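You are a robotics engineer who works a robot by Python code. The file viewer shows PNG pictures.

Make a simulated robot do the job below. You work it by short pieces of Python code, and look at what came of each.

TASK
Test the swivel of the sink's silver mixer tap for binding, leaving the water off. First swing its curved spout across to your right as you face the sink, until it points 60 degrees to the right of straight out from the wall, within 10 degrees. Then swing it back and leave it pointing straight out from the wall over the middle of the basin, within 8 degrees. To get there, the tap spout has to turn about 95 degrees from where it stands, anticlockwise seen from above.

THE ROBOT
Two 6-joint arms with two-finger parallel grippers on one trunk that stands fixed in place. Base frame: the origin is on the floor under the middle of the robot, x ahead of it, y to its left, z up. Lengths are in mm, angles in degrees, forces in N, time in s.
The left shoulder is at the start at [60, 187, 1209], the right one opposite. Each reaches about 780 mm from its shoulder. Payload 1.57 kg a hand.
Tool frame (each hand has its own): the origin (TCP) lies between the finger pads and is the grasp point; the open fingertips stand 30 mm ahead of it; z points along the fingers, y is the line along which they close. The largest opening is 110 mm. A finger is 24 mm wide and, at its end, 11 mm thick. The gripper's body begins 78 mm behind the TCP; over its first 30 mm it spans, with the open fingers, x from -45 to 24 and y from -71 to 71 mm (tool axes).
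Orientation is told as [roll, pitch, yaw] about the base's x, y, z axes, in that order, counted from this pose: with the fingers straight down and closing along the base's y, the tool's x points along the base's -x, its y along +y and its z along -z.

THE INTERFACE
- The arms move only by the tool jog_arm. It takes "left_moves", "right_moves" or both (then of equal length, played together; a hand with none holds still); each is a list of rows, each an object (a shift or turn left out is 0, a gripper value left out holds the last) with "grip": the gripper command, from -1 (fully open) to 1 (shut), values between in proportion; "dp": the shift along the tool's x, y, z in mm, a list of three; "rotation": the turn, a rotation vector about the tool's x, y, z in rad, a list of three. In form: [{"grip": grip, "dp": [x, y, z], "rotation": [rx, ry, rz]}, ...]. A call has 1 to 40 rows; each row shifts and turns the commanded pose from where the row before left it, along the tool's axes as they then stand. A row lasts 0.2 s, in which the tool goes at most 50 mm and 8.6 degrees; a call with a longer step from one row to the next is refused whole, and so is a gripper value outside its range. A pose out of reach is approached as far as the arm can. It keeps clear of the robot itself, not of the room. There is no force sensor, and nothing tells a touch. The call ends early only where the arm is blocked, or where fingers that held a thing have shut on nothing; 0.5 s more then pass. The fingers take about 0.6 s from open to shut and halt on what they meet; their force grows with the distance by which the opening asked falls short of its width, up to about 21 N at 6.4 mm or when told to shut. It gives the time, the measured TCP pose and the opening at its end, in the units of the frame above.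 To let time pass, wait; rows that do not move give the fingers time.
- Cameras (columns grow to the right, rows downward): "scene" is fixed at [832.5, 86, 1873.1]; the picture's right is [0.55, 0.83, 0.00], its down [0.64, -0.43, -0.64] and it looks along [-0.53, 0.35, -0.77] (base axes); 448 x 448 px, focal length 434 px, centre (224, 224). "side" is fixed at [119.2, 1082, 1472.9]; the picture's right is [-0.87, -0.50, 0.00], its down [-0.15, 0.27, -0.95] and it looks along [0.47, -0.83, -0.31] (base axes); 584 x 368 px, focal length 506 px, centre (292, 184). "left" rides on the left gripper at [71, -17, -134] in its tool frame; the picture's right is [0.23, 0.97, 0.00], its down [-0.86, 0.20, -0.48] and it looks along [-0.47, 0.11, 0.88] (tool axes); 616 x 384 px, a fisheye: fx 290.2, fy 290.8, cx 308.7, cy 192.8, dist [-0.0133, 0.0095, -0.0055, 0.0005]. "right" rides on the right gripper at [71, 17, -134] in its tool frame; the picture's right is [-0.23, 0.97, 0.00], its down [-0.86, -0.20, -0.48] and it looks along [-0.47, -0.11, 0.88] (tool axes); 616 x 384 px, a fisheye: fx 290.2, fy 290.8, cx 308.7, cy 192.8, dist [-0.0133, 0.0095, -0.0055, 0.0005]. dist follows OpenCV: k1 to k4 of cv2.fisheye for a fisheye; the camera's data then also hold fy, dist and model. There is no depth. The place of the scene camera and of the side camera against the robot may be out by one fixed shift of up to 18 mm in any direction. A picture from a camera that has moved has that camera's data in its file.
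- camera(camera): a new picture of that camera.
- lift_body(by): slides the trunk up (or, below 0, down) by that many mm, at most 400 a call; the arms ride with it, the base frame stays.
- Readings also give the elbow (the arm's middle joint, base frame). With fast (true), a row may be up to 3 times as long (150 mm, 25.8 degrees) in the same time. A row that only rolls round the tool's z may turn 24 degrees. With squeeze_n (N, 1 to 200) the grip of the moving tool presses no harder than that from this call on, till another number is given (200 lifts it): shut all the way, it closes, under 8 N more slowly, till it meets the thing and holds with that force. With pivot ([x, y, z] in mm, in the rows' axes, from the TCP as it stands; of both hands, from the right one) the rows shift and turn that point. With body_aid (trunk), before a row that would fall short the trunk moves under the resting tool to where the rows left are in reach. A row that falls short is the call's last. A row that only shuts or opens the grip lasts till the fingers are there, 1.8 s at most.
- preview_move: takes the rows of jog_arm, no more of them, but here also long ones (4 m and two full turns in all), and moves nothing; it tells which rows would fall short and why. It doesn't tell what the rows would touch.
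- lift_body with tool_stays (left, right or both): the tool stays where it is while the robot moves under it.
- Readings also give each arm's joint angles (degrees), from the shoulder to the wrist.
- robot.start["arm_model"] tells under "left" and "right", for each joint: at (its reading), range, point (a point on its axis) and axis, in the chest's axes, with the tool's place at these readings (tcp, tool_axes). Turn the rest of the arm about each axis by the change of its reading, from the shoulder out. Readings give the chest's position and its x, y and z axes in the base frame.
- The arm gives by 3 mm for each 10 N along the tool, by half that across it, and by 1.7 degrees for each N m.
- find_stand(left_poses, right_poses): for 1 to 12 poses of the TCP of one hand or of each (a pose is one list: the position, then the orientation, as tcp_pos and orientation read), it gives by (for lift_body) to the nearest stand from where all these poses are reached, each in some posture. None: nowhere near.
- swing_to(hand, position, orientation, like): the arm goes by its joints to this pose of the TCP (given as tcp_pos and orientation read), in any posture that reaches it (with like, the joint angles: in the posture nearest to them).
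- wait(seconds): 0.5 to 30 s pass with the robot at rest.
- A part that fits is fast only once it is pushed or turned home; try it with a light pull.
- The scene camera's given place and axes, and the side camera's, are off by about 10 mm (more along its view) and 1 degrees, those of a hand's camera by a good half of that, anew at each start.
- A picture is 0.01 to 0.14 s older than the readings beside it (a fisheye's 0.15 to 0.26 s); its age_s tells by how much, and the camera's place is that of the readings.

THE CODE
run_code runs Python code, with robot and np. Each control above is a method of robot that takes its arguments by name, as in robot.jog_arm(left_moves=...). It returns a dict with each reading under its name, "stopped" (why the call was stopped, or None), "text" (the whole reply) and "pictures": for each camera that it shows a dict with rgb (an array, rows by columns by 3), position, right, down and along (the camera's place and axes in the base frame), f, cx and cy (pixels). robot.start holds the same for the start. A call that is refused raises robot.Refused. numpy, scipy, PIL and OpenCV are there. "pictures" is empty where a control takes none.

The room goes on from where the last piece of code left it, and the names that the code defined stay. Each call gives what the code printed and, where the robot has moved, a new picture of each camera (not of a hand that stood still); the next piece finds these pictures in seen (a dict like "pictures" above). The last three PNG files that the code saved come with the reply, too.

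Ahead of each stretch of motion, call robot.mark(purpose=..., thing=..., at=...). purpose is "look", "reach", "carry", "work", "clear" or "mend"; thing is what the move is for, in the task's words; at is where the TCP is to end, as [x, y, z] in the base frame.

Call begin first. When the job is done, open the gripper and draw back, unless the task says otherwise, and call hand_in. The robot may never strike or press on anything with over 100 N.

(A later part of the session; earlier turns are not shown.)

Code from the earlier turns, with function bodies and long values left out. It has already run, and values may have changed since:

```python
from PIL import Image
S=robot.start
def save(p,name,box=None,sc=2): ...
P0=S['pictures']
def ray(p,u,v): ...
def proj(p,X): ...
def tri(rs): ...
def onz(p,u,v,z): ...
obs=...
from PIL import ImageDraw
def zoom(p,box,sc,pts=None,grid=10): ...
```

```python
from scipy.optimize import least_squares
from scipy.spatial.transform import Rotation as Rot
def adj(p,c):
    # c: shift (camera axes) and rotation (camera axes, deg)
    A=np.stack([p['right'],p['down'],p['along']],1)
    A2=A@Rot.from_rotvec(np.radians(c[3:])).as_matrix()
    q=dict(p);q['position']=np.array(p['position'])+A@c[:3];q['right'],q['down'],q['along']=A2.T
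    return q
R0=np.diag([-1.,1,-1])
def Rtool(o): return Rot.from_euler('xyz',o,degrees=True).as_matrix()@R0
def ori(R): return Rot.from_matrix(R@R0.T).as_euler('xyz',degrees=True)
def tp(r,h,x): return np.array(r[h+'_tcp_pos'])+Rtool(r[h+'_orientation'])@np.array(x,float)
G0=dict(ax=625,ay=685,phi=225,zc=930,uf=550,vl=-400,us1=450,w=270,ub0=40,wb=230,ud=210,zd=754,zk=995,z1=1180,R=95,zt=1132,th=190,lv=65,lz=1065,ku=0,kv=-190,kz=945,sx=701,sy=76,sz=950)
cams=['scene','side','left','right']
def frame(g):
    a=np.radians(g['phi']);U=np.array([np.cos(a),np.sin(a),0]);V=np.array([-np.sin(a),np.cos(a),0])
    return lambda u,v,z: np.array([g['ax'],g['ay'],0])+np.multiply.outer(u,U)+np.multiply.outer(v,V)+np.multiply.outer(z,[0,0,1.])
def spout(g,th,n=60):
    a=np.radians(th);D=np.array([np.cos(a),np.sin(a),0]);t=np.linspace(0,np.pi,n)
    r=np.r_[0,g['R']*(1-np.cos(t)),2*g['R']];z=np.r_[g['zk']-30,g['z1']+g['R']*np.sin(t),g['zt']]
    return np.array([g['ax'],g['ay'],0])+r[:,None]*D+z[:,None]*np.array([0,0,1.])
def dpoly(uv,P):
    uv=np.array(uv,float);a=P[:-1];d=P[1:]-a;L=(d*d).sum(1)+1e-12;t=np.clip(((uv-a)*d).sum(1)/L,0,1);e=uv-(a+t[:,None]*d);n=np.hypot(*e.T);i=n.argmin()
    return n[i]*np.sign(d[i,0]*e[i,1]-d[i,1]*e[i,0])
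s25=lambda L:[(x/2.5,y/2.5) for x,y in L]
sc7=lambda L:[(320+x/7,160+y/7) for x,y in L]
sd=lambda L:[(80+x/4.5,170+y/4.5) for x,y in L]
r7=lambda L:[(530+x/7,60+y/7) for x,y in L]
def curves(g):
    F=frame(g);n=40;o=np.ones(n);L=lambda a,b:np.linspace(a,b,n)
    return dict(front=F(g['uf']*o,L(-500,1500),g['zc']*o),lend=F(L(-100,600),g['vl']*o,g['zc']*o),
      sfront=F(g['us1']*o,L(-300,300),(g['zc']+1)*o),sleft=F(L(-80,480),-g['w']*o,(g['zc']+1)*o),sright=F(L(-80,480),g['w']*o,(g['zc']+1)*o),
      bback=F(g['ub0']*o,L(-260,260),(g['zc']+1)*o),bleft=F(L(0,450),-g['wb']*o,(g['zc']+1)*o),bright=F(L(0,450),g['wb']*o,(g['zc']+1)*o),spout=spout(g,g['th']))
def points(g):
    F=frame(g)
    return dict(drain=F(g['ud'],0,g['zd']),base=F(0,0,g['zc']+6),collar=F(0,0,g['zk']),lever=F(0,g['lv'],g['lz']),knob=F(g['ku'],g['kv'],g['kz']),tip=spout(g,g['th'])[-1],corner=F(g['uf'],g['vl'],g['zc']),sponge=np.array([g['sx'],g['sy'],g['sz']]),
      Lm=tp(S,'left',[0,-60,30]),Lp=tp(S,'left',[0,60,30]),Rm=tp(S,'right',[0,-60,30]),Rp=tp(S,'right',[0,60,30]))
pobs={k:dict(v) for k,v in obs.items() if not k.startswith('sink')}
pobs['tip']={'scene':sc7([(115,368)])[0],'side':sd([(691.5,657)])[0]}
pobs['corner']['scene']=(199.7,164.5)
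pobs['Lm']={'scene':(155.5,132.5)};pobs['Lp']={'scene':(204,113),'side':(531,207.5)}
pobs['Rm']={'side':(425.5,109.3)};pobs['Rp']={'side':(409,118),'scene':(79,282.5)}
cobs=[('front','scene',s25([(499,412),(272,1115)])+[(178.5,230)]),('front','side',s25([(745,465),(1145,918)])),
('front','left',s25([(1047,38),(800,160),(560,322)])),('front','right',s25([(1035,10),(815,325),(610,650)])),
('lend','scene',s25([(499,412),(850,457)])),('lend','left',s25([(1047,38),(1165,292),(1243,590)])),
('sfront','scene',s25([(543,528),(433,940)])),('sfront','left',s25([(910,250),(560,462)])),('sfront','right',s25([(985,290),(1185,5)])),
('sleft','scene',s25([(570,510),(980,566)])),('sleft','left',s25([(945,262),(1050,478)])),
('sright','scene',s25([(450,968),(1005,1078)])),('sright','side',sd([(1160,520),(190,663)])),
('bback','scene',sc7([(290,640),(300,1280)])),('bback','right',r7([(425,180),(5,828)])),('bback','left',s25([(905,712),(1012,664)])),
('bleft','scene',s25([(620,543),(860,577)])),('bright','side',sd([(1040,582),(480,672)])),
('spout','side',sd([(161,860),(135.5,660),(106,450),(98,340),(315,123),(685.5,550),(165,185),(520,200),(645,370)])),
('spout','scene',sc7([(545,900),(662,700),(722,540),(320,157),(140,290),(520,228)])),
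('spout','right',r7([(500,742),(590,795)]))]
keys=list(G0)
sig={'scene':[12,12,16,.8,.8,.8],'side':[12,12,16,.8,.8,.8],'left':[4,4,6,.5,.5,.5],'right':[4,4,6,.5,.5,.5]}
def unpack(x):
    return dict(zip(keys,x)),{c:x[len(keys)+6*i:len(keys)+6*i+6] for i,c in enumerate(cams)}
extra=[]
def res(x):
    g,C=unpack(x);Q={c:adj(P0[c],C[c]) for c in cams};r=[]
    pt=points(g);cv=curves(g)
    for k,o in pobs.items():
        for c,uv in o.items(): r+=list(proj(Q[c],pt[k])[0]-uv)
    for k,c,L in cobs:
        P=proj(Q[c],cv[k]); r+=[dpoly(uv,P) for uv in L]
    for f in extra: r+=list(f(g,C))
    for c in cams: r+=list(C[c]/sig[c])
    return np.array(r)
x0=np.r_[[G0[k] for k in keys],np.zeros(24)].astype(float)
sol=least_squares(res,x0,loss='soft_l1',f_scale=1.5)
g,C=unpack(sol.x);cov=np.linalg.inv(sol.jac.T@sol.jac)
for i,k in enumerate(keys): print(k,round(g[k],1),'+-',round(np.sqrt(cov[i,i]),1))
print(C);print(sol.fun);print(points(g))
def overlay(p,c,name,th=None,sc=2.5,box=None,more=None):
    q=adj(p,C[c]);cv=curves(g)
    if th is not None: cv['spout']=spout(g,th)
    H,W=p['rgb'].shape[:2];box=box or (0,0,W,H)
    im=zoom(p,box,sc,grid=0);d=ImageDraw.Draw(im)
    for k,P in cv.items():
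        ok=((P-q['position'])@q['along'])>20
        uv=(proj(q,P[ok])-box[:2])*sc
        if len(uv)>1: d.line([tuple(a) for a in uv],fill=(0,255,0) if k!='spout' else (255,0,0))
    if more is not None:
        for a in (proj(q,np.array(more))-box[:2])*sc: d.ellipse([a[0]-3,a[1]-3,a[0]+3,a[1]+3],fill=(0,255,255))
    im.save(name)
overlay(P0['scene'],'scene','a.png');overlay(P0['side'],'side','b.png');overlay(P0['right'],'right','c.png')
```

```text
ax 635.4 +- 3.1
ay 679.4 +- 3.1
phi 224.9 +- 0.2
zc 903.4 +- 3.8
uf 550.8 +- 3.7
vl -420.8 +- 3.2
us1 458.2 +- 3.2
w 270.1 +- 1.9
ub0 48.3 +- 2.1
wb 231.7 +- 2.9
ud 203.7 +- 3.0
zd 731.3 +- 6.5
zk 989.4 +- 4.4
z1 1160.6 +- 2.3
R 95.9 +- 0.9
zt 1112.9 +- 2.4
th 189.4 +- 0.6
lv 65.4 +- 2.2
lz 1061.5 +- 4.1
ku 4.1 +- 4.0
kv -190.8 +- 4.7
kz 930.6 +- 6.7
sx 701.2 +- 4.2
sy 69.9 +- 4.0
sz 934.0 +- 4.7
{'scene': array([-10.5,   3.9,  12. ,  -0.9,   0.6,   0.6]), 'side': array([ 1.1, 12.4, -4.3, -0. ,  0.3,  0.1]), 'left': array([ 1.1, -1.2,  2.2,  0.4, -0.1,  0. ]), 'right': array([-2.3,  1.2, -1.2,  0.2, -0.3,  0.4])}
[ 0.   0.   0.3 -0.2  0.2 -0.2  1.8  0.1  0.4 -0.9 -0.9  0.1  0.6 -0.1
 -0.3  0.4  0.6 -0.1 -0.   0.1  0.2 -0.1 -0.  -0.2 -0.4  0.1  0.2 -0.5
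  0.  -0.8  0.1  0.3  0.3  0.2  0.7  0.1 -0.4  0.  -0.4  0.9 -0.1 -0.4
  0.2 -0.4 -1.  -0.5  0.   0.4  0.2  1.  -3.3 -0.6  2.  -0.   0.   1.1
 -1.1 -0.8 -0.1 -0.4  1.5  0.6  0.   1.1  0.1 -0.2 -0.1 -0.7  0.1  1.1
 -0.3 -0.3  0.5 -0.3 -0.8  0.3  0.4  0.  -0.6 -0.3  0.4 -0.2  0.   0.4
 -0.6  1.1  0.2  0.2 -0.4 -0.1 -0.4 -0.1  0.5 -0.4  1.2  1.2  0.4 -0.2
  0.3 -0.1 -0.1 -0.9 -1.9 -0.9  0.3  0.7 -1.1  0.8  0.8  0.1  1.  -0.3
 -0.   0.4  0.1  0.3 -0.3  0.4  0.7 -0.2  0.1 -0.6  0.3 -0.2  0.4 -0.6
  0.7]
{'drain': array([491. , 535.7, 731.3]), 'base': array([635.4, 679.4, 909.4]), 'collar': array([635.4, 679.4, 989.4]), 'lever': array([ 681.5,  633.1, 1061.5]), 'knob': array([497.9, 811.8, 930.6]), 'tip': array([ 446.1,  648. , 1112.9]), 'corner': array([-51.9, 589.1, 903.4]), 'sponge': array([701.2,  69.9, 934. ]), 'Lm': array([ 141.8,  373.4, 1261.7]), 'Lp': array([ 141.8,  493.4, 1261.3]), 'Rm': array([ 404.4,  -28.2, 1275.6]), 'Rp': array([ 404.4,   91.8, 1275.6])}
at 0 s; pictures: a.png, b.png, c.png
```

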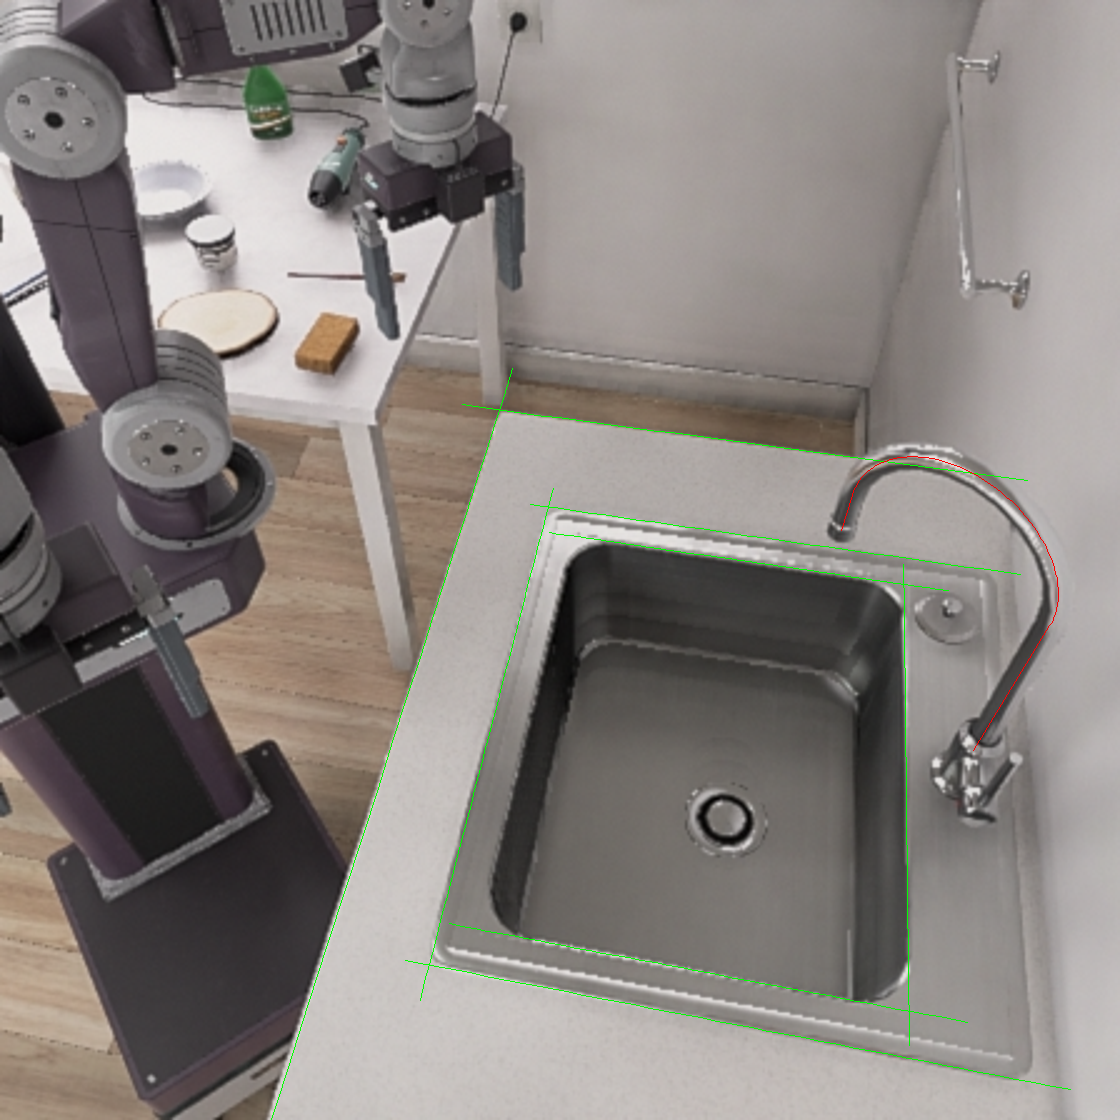

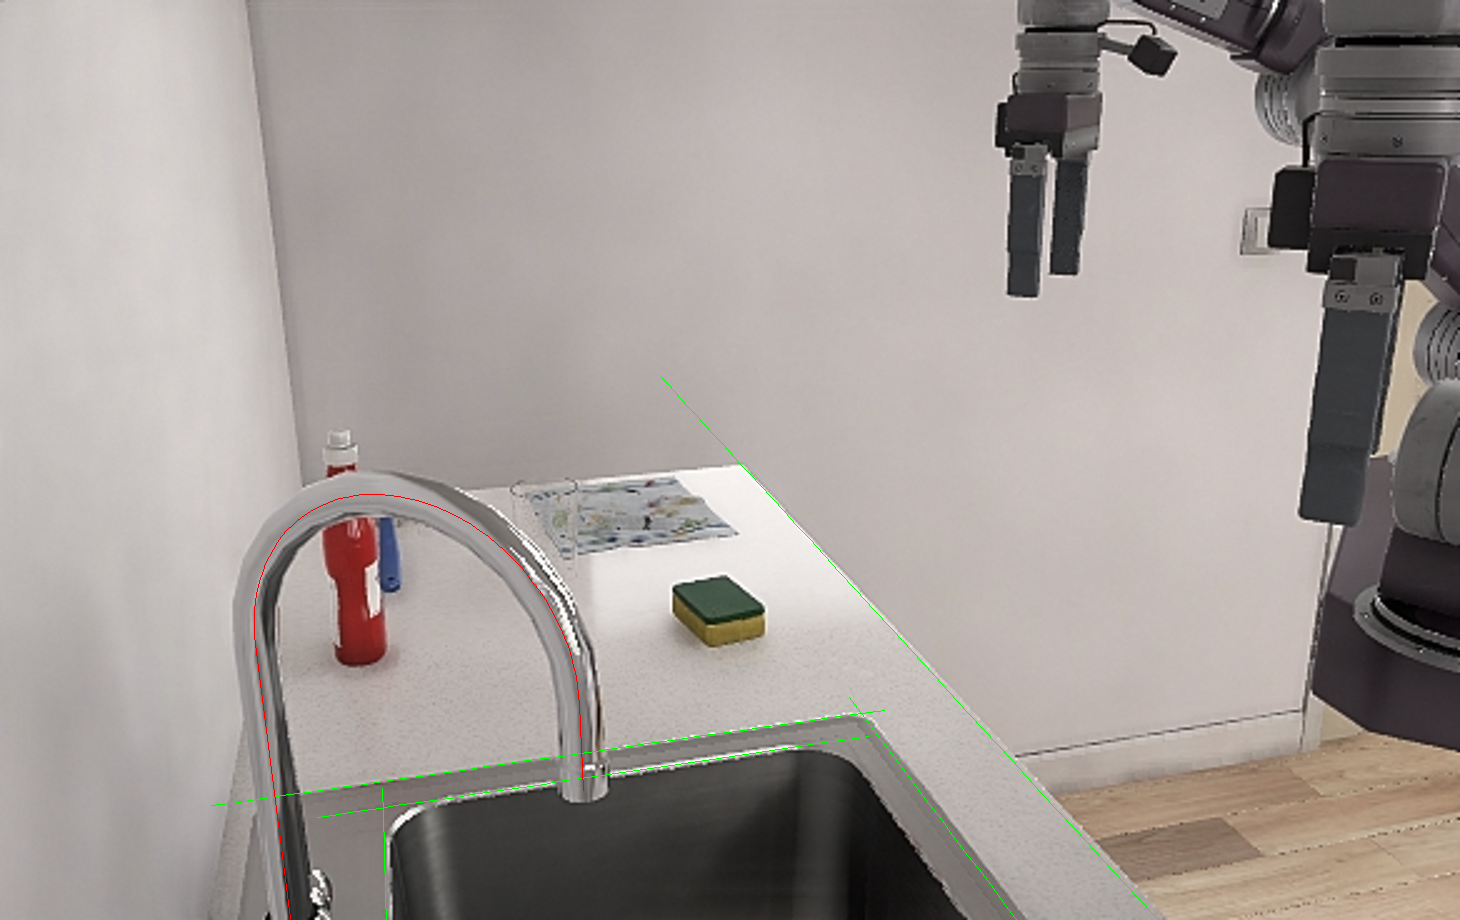

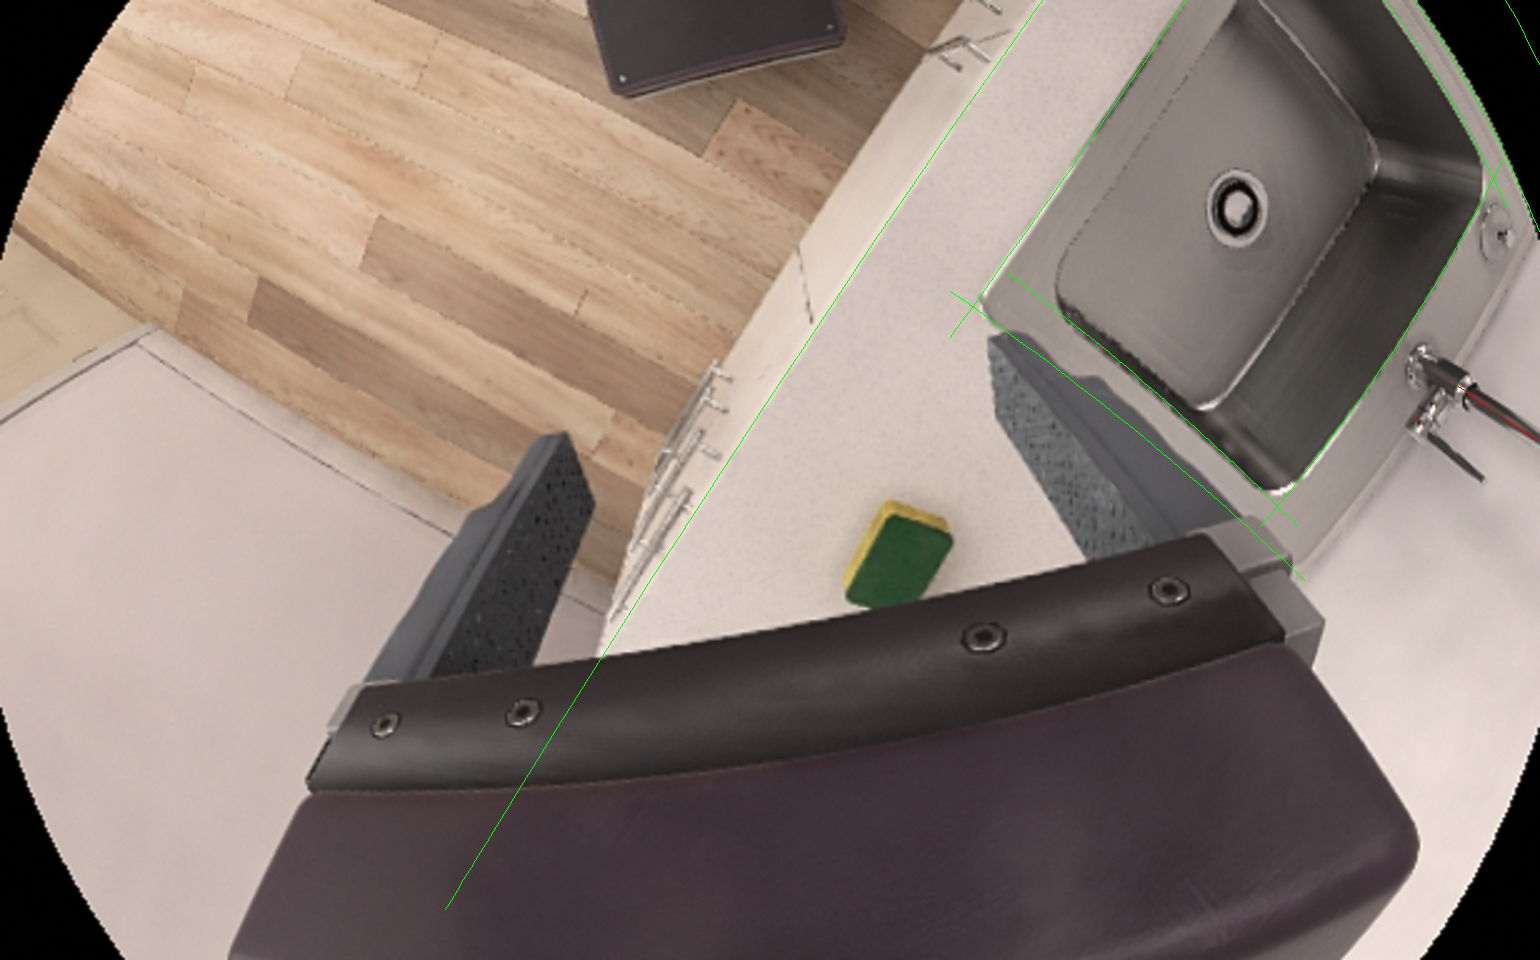

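```python
AM=S['arm_model']['left'];CH=np.array(S['chest position']);CA=np.array(S['chest axes']).T
def fk(q,dz=0,full=False):
    R=np.eye(3);t=np.zeros(3);pts=[]
    for i in range(7):
        a=np.array(AM['axis'][i]);p=np.array(AM['point'][i]);pts.append(R@p+t)
        if np.linalg.norm(a)<.5: continue
        Ri=Rot.from_rotvec(a/np.linalg.norm(a)*np.radians(q[i]-AM['at'][i])).as_matrix()
        t=R@(p-Ri@p)+t;R=R@Ri
    X=CA@(R@np.array(AM['tcp'])+t)+CH+[0,0,dz];T=CA@R@np.array(AM['tool_axes']).T
    if full: return X,T,np.array(pts)@CA.T+CH+[0,0,dz]
    return X,T
idx=[0,1,3,4,5,6];rng=np.array(AM['range'])[idx]
def ik(X,T,q0,dz=0):
    def f(v):
        q=np.zeros(7);q[idx]=v;x,t=fk(q,dz)
        return np.r_[x-X,300*Rot.from_matrix(t@T.T).as_rotvec(),0.002*(v-np.array(q0)[idx])]
    s=least_squares(f,np.clip(np.array(q0)[idx],rng[:,0]+.01,rng[:,1]-.01),bounds=(rng[:,0],rng[:,1]))
    q=np.zeros(7);q[idx]=s.x;return q,np.linalg.norm(s.fun[:6])
def hand(yaw,dip): return Rtool([0,-(90-dip),yaw])
def gp(th,z,r=None):
    r=r or 2*g['R'];a=np.radians(th);return np.array([g['ax']+r*np.cos(a),g['ay']+r*np.sin(a),z])
print(fk(S['left_joint angles'],full=True))
for dz,dip,y0,y1 in [(0,0,30,55),(0,20,30,50),(-150,20,30,55),(-200,20,25,52),(100,0,30,55)]:
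    print('dz',dz,'dip',dip)
    for q in ([60,30,0,80,0,-30,0],[60,30,0,80,60,30,-60],[60,30,0,80,-60,30,60]):
        out=[]
        for s in np.linspace(0,1,13):
            q,e=ik(gp(189.4+95.5*s,1143),hand(y0+(y1-y0)*s,dip),q,dz);out.append(np.r_[q[idx],e])
        print(np.array(out)[::3].round().astype(int).tolist())
```

```text
(array([ 141.3,  431.4, 1292.6]), array([[-1.,  0., -0.],
       [ 0.,  1.,  0.],
       [ 0.,  0., -1.]]), array([[  59.9,  186.7, 1109.1],
       [  59.9,  186.7, 1209.1],
       [  57.4,  179.3, 1294.4],
       [  62.1,  193.7, 1496.6],
       [  87.3,  269.2, 1531.8],
       [ 141.3,  431.3, 1535.6],
       [ 141.2,  431.4, 1465.6]]))
dz 0 dip 0
[[61, 48, 99, -37, -55, 20, 43], [47, 40, 113, -13, -55, 6, 54], [30, 41, 111, 14, -55, -7, 50], [18, 52, 93, 37, -55, -20, 32], [13, 70, 58, 56, -55, -40, 0]]
[[63, 52, 103, 145, 69, -166, 0], [50, 47, 117, 164, 73, -172, 22], [45, 46, 115, 164, 70, -172, 77], [40, 50, 102, 164, 60, -172, 134], [34, 61, 67, 164, 32, -165, 173]]
[[61, 48, 99, -37, -55, 20, 43], [47, 40, 113, -13, -55, 6, 54], [30, 41, 111, 14, -55, -7, 50], [18, 52, 93, 37, -55, -20, 32], [13, 70, 58, 56, -55, -40, 0]]
dz 0 dip 20
[[62, 41, 101, -50, -40, 30, 0], [48, 34, 116, -19, -41, 10, 0], [32, 35, 114, 12, -39, -7, 0], [20, 43, 96, 43, -35, -28, 0], [15, 59, 61, 79, -33, -64, 0]]
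[[62, 41, 101, 130, 40, -150, 0], [48, 34, 116, 161, 41, -170, 0], [41, 34, 112, 164, 35, -167, 49], [34, 40, 93, 164, 18, -161, 92], [15, 59, 61, 79, -33, -64, 0]]
[[62, 41, 101, -50, -40, 30, 0], [48, 34, 116, -19, -41, 10, 0], [32, 35, 114, 12, -39, -7, 0], [20, 43, 96, 43, -35, -28, 0], [15, 59, 61, 79, -33, -64, 0]]
dz -150 dip 20
[[62, 26, 90, -87, -29, 74, 0], [48, 16, 105, -46, -15, 42, 0], [30, 17, 103, 51, -15, -46, 0], [18, 30, 82, 91, -28, -80, 0], [14, 57, 31, 120, -46, -113, 0]]
[[62, 26, 90, 93, 29, -106, 0], [48, 16, 105, 134, 15, -138, 0], [37, 17, 100, 164, 4, -162, 38], [18, 30, 82, 91, -28, -80, 0], [14, 57, 31, 120, -46, -113, 0]]
[[62, 26, 90, -87, -29, 74, 0], [48, 16, 105, -46, -15, 42, 0], [30, 17, 103, 51, -15, -46, 0], [18, 30, 82, 91, -28, -80, 0], [14, 57, 31, 120, -46, -113, 0]]
dz -200 dip 20
[[64, 26, 78, -105, -38, 94, 0], [50, 13, 96, -94, -18, 88, 0], [33, 14, 96, -84, 5, 86, 0], [20, 27, 76, -70, 25, 78, 0], [15, 60, 14, -47, 51, 48, 4]]
[[64, 26, 78, 75, 38, -86, 0], [50, 13, 96, 86, 18, -92, 0], [33, 14, 96, 96, -5, -94, 0], [20, 27, 76, 110, -25, -102, 0], [15, 60, 14, 133, -51, -132, 4]]
[[64, 26, 78, -105, -38, 94, 0], [50, 13, 96, -94, -18, 88, 0], [33, 14, 96, -84, 5, 86, 0], [20, 27, 76, -70, 25, 78, 0], [15, 60, 14, -47, 51, 48, 4]]
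dz 100 dip 0
[[61, 64, 87, -37, -55, 17, 69], [47, 55, 103, -13, -55, 5, 87], [30, 57, 100, 15, -55, -6, 82], [19, 69, 80, 37, -55, -18, 56], [13, 90, 40, 55, -55, -39, 4]]
[[63, 70, 94, 146, 76, -171, 0], [50, 66, 107, 164, 82, -172, 35], [45, 66, 106, 164, 80, -172, 83], [40, 68, 93, 164, 70, -172, 138], [32, 105, 2, 164, 11, -163, 165]]
[[61, 64, 87, -37, -55, 17, 69], [47, 55, 103, -13, -55, 5, 87], [30, 57, 100, 15, -55, -6, 82], [19, 69, 80, 37, -55, -18, 56], [13, 90, 40, 55, -55, -39, 4]]
at 0 s; pictures: none, as the robot has not moved
```

```python
ZG=1146
for dip,y0,y1 in [(20,25,58),(22,25,58),(22,22,56),(25,25,55)]:
    q=[60,30,0,80,-40,-40,20];out=[]
    for s in np.linspace(0,1,13):
        q,e=ik(gp(189.4+95.5*s,ZG),hand(y0+(y1-y0)*s,dip),q);out.append(np.r_[q[idx],e])
    print(dip,y0,y1,np.array(out)[::2].round().astype(int).tolist())
DIP=22;Y0=27;Y1=56
T0=hand(Y0,DIP);Xg=gp(g['th'],ZG);Xp=Xg-90*T0[:,2]
qp,e=ik(Xp,T0,[60,30,0,100,-50,-40,20]);print(Xp,ori(T0),qp,e)
q0=np.array(S['left_joint angles']);SP=spout(g,g['th'])
for s in np.linspace(0,1,11):
    X,T=fk(q0+(qp-q0)*s);tips=[X+T@[0,y,30] for y in(-60,60)];cam=X+T@[95,-17,-134]
    print(X,ori(T),round(min(np.linalg.norm(SP-t,axis=1).min() for t in tips)),cam)
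```

```text
20 25 58 [[64, 42, 97, -61, -43, 37, 0], [55, 36, 111, -37, -41, 20, 0], [43, 33, 117, -11, -40, 6, 0], [31, 35, 114, 16, -39, -9, 0], [21, 40, 102, 42, -38, -26, 0], [15, 49, 82, 67, -38, -47, 0], [13, 65, 49, 94, -42, -76, 0]]
22 25 58 [[64, 42, 96, -64, -40, 41, 0], [55, 35, 110, -39, -38, 23, 0], [43, 32, 116, -11, -37, 6, 0], [31, 34, 113, 17, -35, -10, 0], [22, 39, 101, 45, -35, -29, 0], [16, 49, 81, 72, -36, -52, 0], [13, 65, 47, 99, -42, -81, 0]]
22 22 56 [[65, 43, 93, -70, -42, 44, 0], [57, 36, 109, -45, -39, 27, 0], [45, 32, 115, -18, -37, 10, 0], [33, 34, 113, 10, -35, -6, 0], [23, 39, 102, 39, -33, -25, 0], [17, 48, 83, 67, -34, -49, 0], [14, 63, 51, 96, -39, -79, 0]]
25 25 55 [[63, 41, 94, -70, -37, 47, 0], [55, 34, 108, -44, -33, 28, 0], [44, 31, 114, -16, -31, 10, 0], [32, 33, 111, 15, -29, -10, 0], [23, 38, 100, 45, -29, -31, 0], [17, 47, 81, 74, -31, -56, 0], [14, 63, 49, 103, -37, -86, 0]]
[ 371.8  610.1 1179.7] [  0. -68.  27.] [ 70.9  27.    0.  115.2 -65.2 -45.1  36.9] 6.011876296630056e-05
[ 141.3  431.4 1292.6] [ 0.  0. -0.] 354 [  46.3  414.4 1426.6]
[ 133.1  490.9 1272.3] [10.4  1.7 10. ] 348 [  50.3  434.8 1403.8]
[ 128.6  546.8 1258.6] [20.7 -0.4 17.5] 339 [  56.3  457.7 1377.3]
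[ 132.   597.2 1249.7] [29.8 -5.5 21.7] 308 [  64.5  482.9 1348. ]
[ 145.6  639.9 1243.4] [ 36.9 -12.7  22.4] 279 [  76.2  509.4 1317. ]
[ 170.5  672.3 1237.1] [ 41.9 -21.3  20.3] 247 [  92.8  534.7 1285. ]
[ 205.4  691.8 1229. ] [ 44.5 -30.6  16.1] 206 [ 115.3  555.5 1252.7]
[ 247.5  696.1 1218. ] [ 44.1 -40.5  11.3] 158 [ 143.7  567.7 1220.6]
[ 292.6  683.5 1204.7] [ 39.5 -50.7   8.2] 104 [ 176.   567.5 1190. ]
[ 335.7  654.3 1191. ] [ 27.3 -60.6  10.7] 62 [ 208.8  552.5 1162.8]
[ 371.8  610.1 1179.7] [  0. -68.  27.] 82 [ 237.1  522.4 1141.8]
at 0 s; pictures: none, as the robot has not moved
```

```python
DIP=22;Y0=42;Y1=56
T0=hand(Y0,DIP);Xg=gp(g['th'],ZG);Xp=Xg-90*T0[:,2]
qp,e=ik(Xp,T0,[60,30,0,100,-50,-40,20]);print(Xp,ori(T0),qp,e)
for s in np.linspace(0,1,11):
    X,T=fk(q0+(qp-q0)*s);tips=[X+T@[0,y,30] for y in(-60,60)];cam=X+T@[95,-17,-134]
    print(X,ori(T),round(min(np.linalg.norm(SP-t,axis=1).min() for t in tips)),cam)
q=qp;out=[]
for s in np.linspace(0,1,13):
    q,e=ik(gp(189.4+95.5*s,ZG),hand(Y0+(Y1-Y0)*s,DIP),q);out.append(np.r_[q[idx],e])
print(np.array(out).round())
print(fk(q,full=True)[2])
poses=[list(Xp)+list(ori(T0))]+[list(gp(189.4+95.5*s,ZG))+list(ori(hand(Y0+(Y1-Y0)*s,DIP))) for s in np.linspace(0,1,7)]
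print(robot.find_stand(left_poses=[[float(a) for a in p] for p in poses])['text'])
```

```text
[ 384.1  592.2 1179.7] [  0. -68.  42.] [ 58.4  21.2   0.  125.8 -25.7 -37.   14.8] 9.017649523992466e-05
[ 141.3  431.4 1292.6] [ 0.  0. -0.] 354 [  46.3  414.4 1426.6]
[ 152.2  475.9 1268.4] [ 7.4 -0.9  6.9] 329 [  60.   430.4 1397.6]
[ 165.6  516.7 1247.4] [14.3 -3.9 12.6] 308 [  75.5  445.8 1366.2]
[ 182.4  552.7 1229.6] [20.3 -8.9 16.8] 280 [  92.9  460.5 1333.3]
[ 203.2  582.9 1214.8] [ 25.1 -15.4  19.6] 238 [ 112.5  474.1 1299.7]
[ 228.3  606.1 1202.8] [ 28.4 -23.2  21. ] 197 [ 134.6  485.8 1266.4]
[ 257.1  621.2 1193.2] [ 30.  -31.8  21.6] 157 [ 159.5  494.6 1234.5]
[ 288.7  627.6 1186.1] [ 29.6 -41.1  22.1] 118 [ 187.   498.9 1205.1]
[ 321.6  624.7 1181.3] [ 26.3 -50.7  23.6] 84 [ 216.5  497.4 1179.1]
[ 354.1  612.7 1179. ] [ 18.1 -60.   28.5] 67 [ 247.   488.8 1157.7]
[ 384.1  592.2 1179.7] [ -0. -68.  42.] 82 [ 276.7  472.6 1141.8]
[[ 55.  37. 105. -23. -32.  15.   0.]
 [ 51.  35. 110. -13. -34.   8.   0.]
 [ 46.  33. 114.  -3. -35.   2.   0.]
 [ 41.  32. 116.   6. -36.  -4.   0.]
 [ 36.  32. 116.  16. -37.  -9.   0.]
 [ 31.  33. 114.  26. -37. -15.   0.]
 [ 27.  35. 110.  36. -37. -21.   0.]
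 [ 23.  37. 105.  45. -37. -28.   0.]
 [ 19.  41.  98.  55. -37. -35.   0.]
 [ 17.  45.  90.  64. -37. -44.   0.]
 [ 15.  49.  80.  74. -37. -53.   0.]
 [ 14.  55.  67.  84. -37. -65.   0.]
 [ 14.  63.  51.  96. -39. -79.   0.]]
[[  59.9  186.7 1109.1]
 [  59.9  186.7 1209.1]
 [ 134.2  204.6 1247.8]
 [ 322.3  250.1 1308.2]
 [ 406.9  270.5 1306.2]
 [ 558.7  307.2 1237. ]
 [ 595.   361.  1210.8]]
by: 0.0
at 0 s; pictures: scene, side
```

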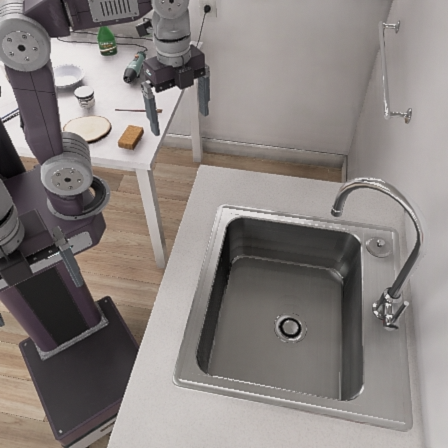

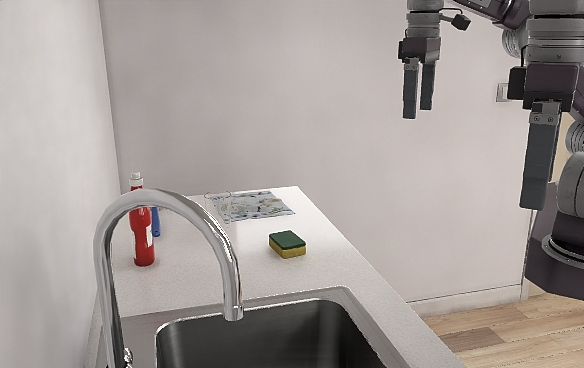

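```python
fl=lambda v:[float(a) for a in v]
robot.mark(purpose='reach',thing='tap spout',at=fl(Xp))
r1=robot.swing_to(hand='left',position=fl(Xp),orientation=fl(ori(T0)),like=fl(qp))
print(r1['text'])
```

```text
time: 3.7
left_tcp_pos: [383.6, 592.6, 1180.0]
left_orientation: [-0.2, -67.8, 41.9]
left_finger_gap: 109.9
left_joint angles: [58.4, 20.6, 0.0, 126.3, -26.0, -36.8, 15.0]
left_elbow: [130.2, 301.4, 1463.3]
right_tcp_pos: [404.7, 32.3, 1305.6]
right_orientation: [0.0, 0.2, 0.0]
right_finger_gap: 110.0
right_joint angles: [-32.3, 33.3, 0.0, 36.0, 0.0, 110.7, 32.3]
right_elbow: [214.0, -87.9, 1429.7]
trunk travel left (down, up): [-737.0, 253.0]
chest position: [0.8, 1.0, 1208.7]
chest axes: [[1.0, 0.0, -0.0007], [0.0, 1.0, -0.0014], [0.0007, 0.0014, 1.0]]
at 4 s; pictures: scene, left, side
```

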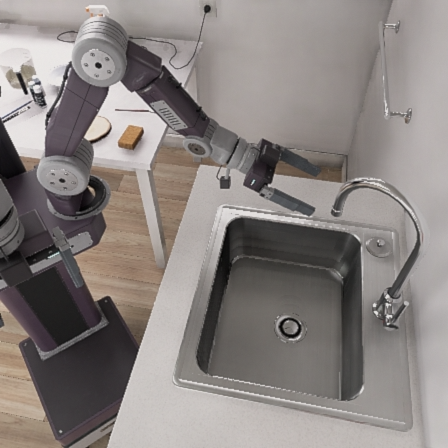

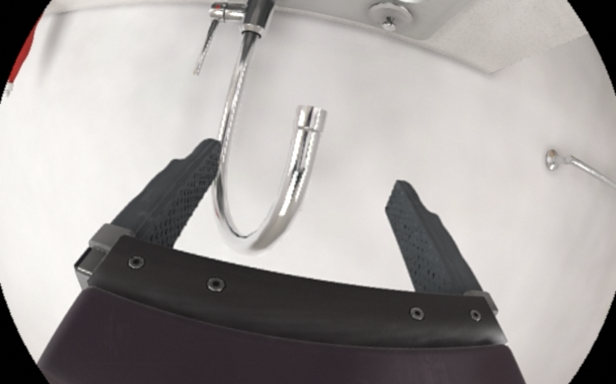

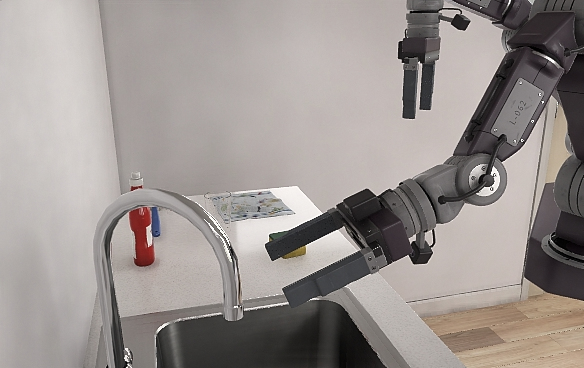

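```python
P1=dict(seen)
P1['left']=robot.camera(camera='left')['pictures']['left']
more=[tp(r1,'left',[x,y,30]) for y in(-60,60) for x in (-12,0,12)]
pt=points(g)
overlay(P1['left'],'left','a.png',box=(170,0,450,270),sc=5,more=more+[pt['lever'],pt['knob'],pt['collar']])
overlay(P1['scene'],'scene','b.png',box=(240,130,448,340),sc=6,more=more)
overlay(P1['side'],'side','c.png',box=(200,200,400,340),sc=7,more=more)
```

```text
at 4 s; pictures: a.png, b.png, c.png
```

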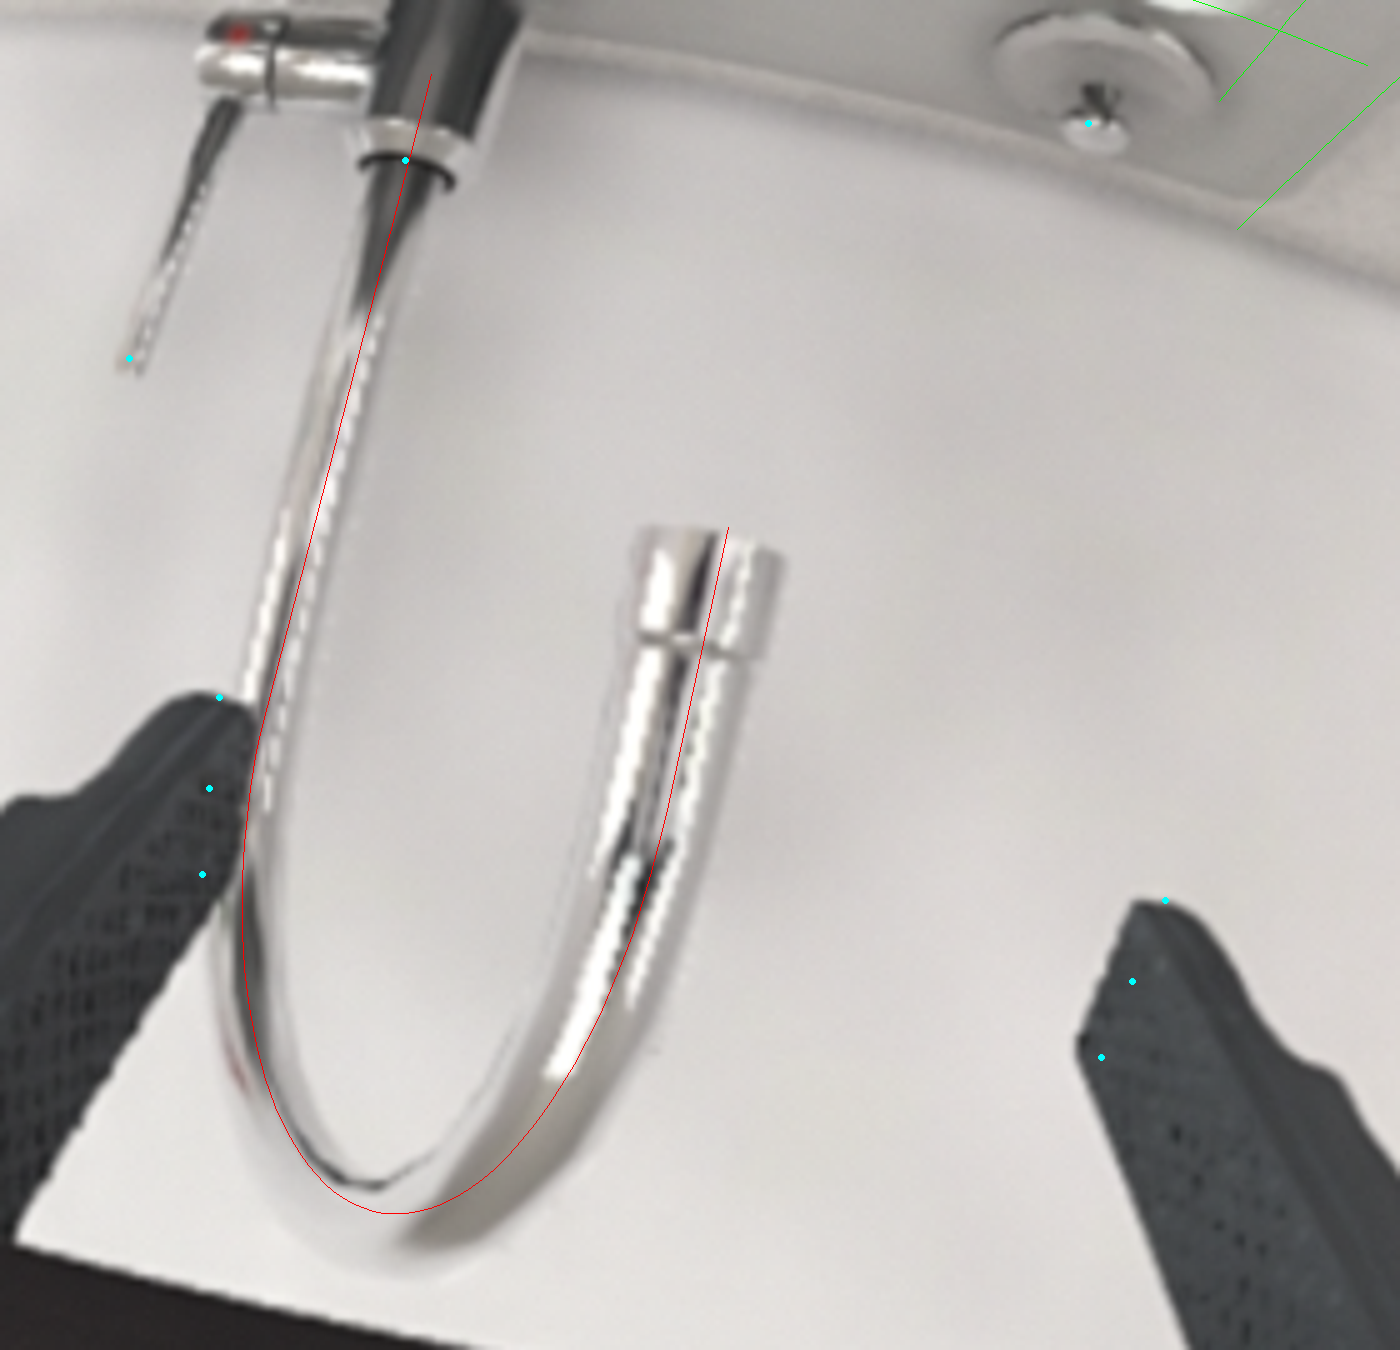

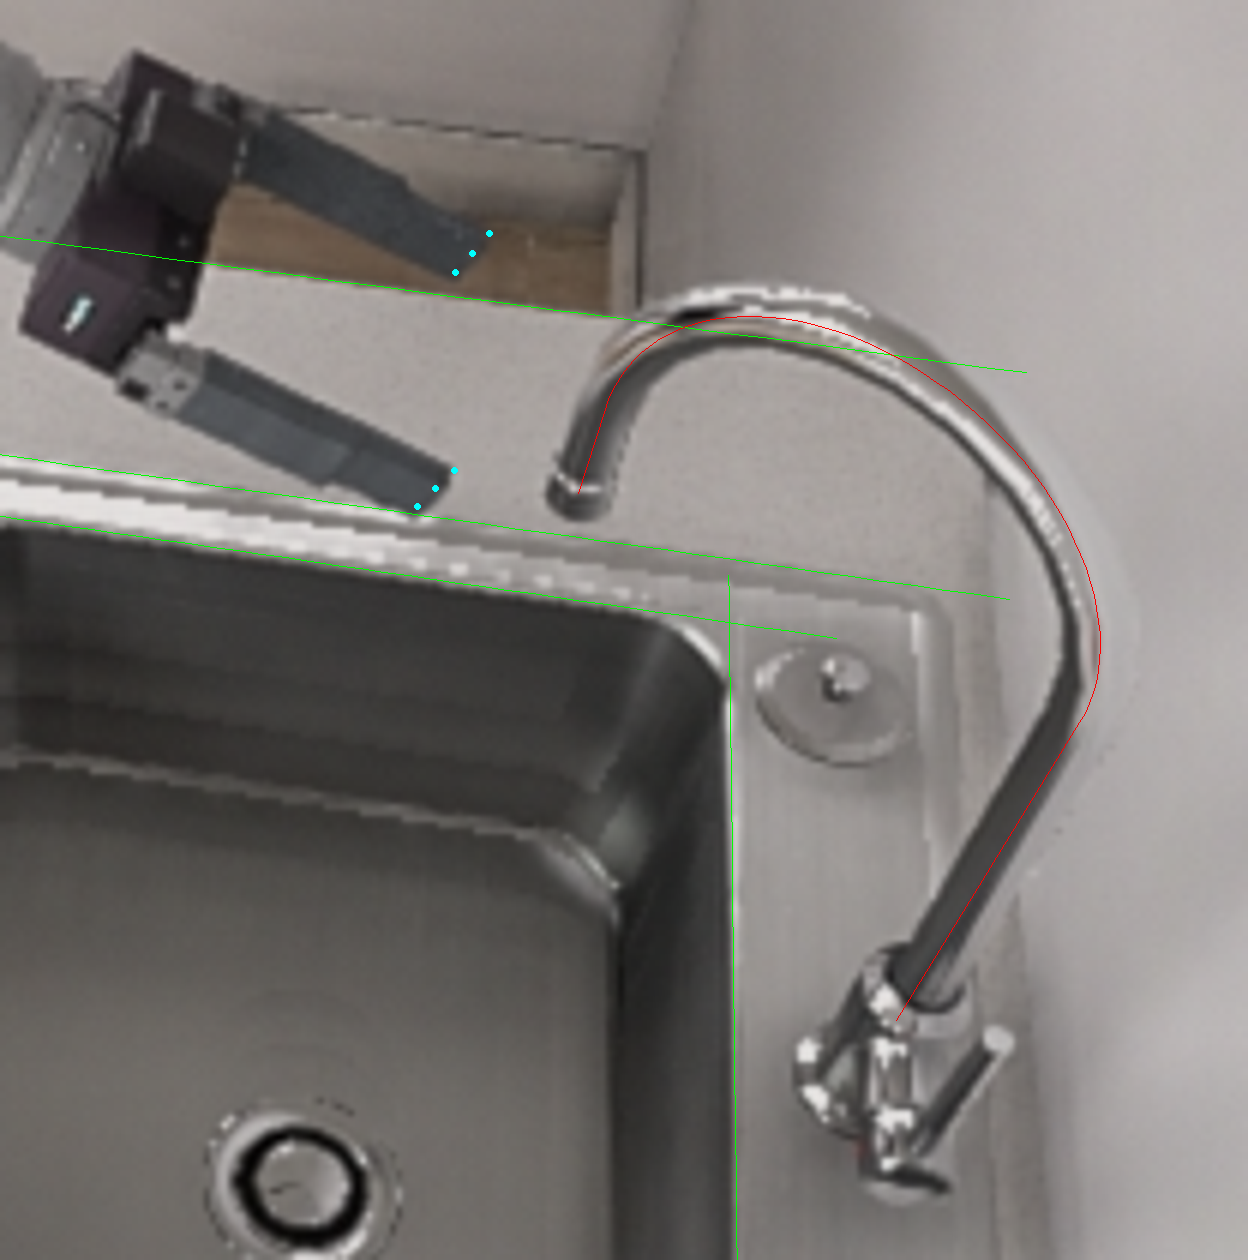

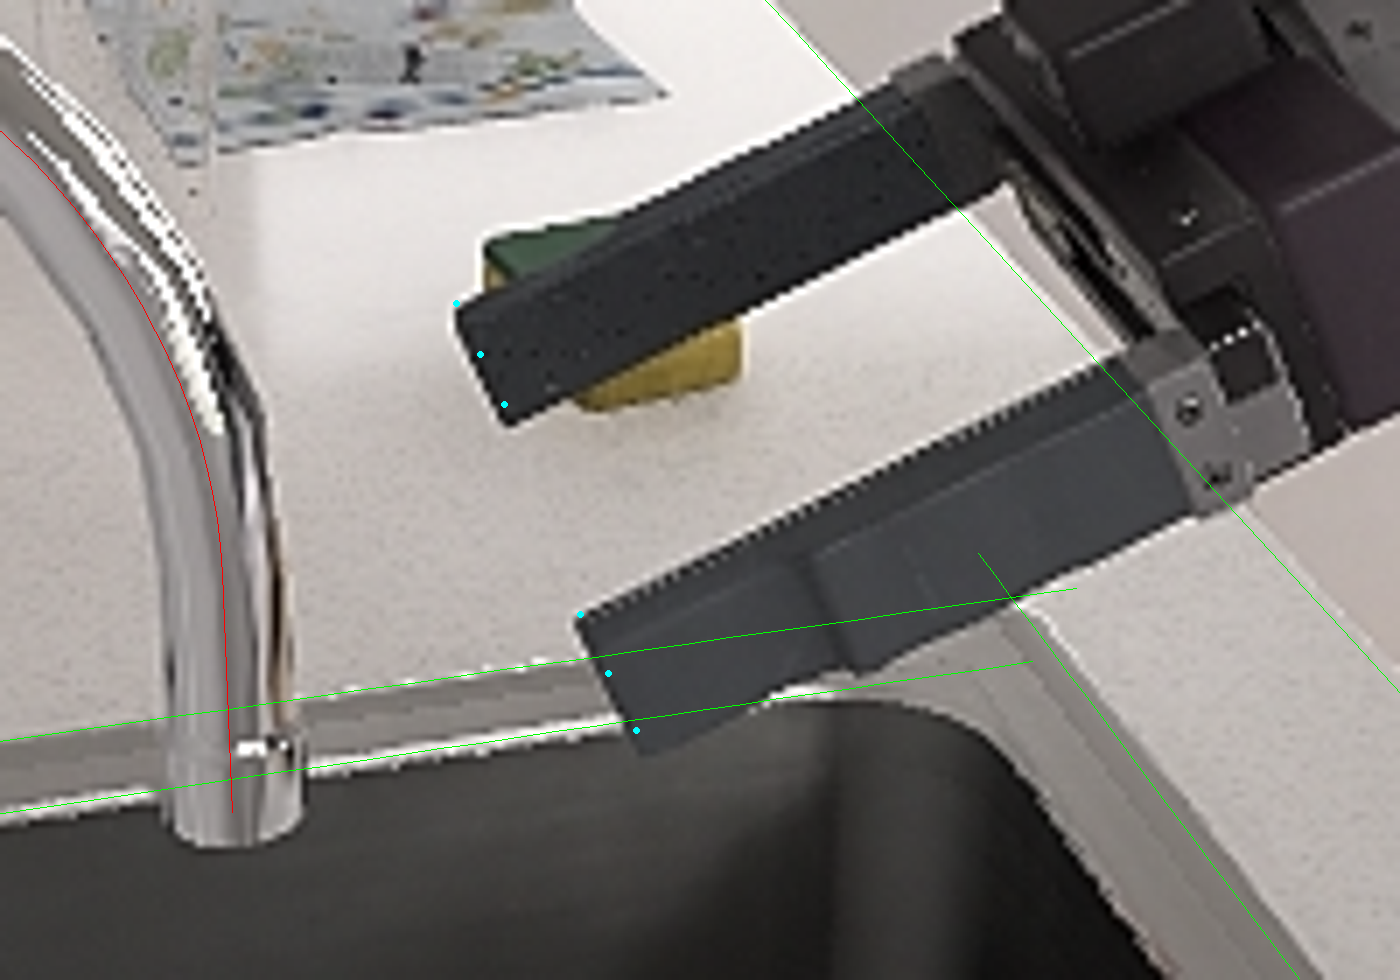

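```python
l5=lambda x,y:np.array([170+x/5,y/5])
def ex1(g,C):
    r=[];pt=points(g);L=adj(P1['left'],C['left']);Sc=adj(P1['scene'],C['scene']);Sd=adj(P1['side'],C['side'])
    for k,uv in dict(tip=(712,540),lever=(130,368),knob=(1096,138),collar=(407,172)).items(): r+=list(proj(L,pt[k])[0]-l5(*uv))
    P=proj(L,spout(g,g['th']));r+=[dpoly(l5(*uv),P) for uv in [(690,645),(655,800),(590,1010),(400,1228),(310,550),(385,250)]]
    for x,uv in [([12,-55,30],(255,707)),([12,55,30],(1133,900)),([-12,55,30],(1076,1048))]: r+=list(proj(L,tp(r1,'left',x))[0]-l5(*uv))
    for x,uv in [([0,-60,30],(435,493)),([0,60,30],(472,254))]: r+=list(proj(Sc,tp(r1,'left',x))[0]-[240+uv[0]/6,130+uv[1]/6])
    for x,uv in [([-12,-55,30],(455,318)),([12,-55,30],(507,428)),([0,60,30],(610,688))]: r+=list(proj(Sd,tp(r1,'left',x))[0]-[200+uv[0]/7,200+uv[1]/7])
    return r
extra[:]=[ex1]
sol=least_squares(res,sol.x,loss='soft_l1',f_scale=1.5)
g,C=unpack(sol.x);cov=np.linalg.inv(sol.jac.T@sol.jac)
print({k:(round(float(g[k]),1),round(float(np.sqrt(cov[i,i])),1)) for i,k in enumerate(keys)})
print(np.array(ex1(g,C)));print(points(g)['tip'])
def rows(X,T,poses,grips=None):
    out=[]
    for i,(X2,T2) in enumerate(poses):
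        row={'dp':fl(T.T@(X2-X)),'rotation':fl(Rot.from_matrix(T.T@T2).as_rotvec())}
        if grips is not None: row['grip']=float(grips[i])
        out.append(row);X,T=X2,T2
    return out
ZG=g['zt']+33
Xg=gp(g['th'],ZG);Xc=np.array(r1['left_tcp_pos']);Tc=Rtool(r1['left_orientation'])
appr=[(Xp+(Xg-Xp)*s,T0) for s in (.2,.45,.7,.9,1)]
TH0=g['th'];TH1=g['phi']+60
def arcpose(th): return gp(th,ZG),hand(Y0+(Y1-Y0)*(th-TH0)/(TH1-TH0),DIP)
pv=robot.preview_move(left_moves=rows(Xp,T0,appr+[arcpose(t) for t in np.linspace(TH0,TH1,20)[1:]]+[arcpose(t) for t in np.linspace(TH1,g['phi'],13)[1:]]))
print(Xg,pv['text'])
```

```text
{'ax': (634.1, 1.4), 'ay': (679.7, 1.2), 'phi': (225.0, 0.1), 'zc': (905.7, 2.4), 'uf': (549.5, 1.9), 'vl': (-419.9, 2.2), 'us1': (457.4, 1.8), 'w': (269.8, 1.4), 'ub0': (48.3, 2.0), 'wb': (231.4, 2.6), 'ud': (203.0, 2.6), 'zd': (733.4, 5.0), 'zk': (993.0, 2.1), 'z1': (1163.8, 1.1), 'R': (94.9, 0.6), 'zt': (1115.2, 0.9), 'th': (190.2, 0.3), 'lv': (65.1, 1.4), 'lz': (1064.0, 1.8), 'ku': (3.3, 3.3), 'kv': (-192.0, 2.2), 'kz': (934.2, 3.3), 'sx': (700.8, 3.7), 'sy': (71.6, 3.3), 'sz': (935.7, 3.8)}
[ 0.1 -0.3 -0.3 -0.2 -0.3 -0.6 -0.6 -0.5  0.1 -0.1 -0.7  0.4 -0.   0.5
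  0.6  0.1  0.  -0.8 -1.3  1.3  0.2 -0.2  0.2  0.4  0.5  0.9  0.1 -0.2
 -0.5 -0.2]
[ 447.2  646.  1115.2]
[ 447.2  646.  1148.2] every row is in reach
at 4 s; pictures: scene, side
```

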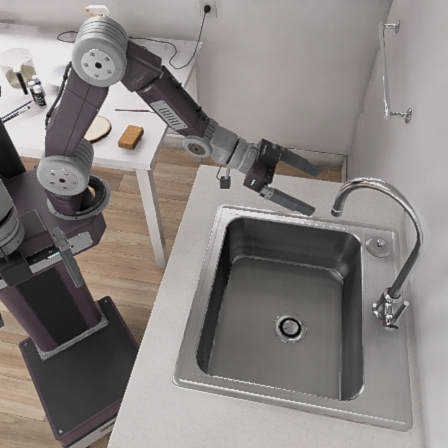

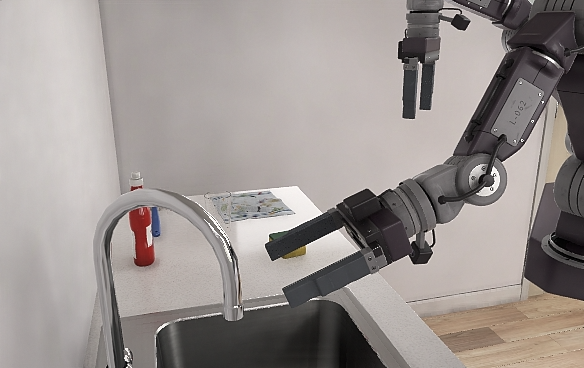

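```python
robot.mark(purpose='reach',thing='tap spout',at=fl(Xg))
r2=robot.jog_arm(left_moves=rows(Xp,T0,appr+[(Xg,T0)],[-.75,-.5,-.25,0,.2,1]),squeeze_n=8)
print(r2['text'])
```

```text
time: 9.3
left_tcp_pos: [447.7, 645.0, 1147.5]
left_orientation: [-0.1, -67.8, 41.9]
left_finger_gap: 22.9
left_joint angles: [54.4, 36.3, 0.0, 106.2, -22.1, -31.7, 14.3]
left_elbow: [175.4, 345.0, 1419.7]
right_tcp_pos: [406.6, 33.3, 1306.4]
right_orientation: [0.0, 0.2, 0.0]
right_finger_gap: 110.0
right_joint angles: [-32.3, 33.2, 0.0, 36.1, 0.0, 110.7, 32.3]
right_elbow: [214.0, -87.9, 1429.7]
left joints allow a turn about the tool's z of: [180.0, -160.0]
trunk travel left (down, up): [-737.0, 253.0]
chest position: [2.4, 1.5, 1207.7]
chest axes: [[1.0, 0.0001, -0.0012], [-0.0001, 1.0, -0.0021], [0.0012, 0.0021, 1.0]]
at 9 s; pictures: scene, left, side
```

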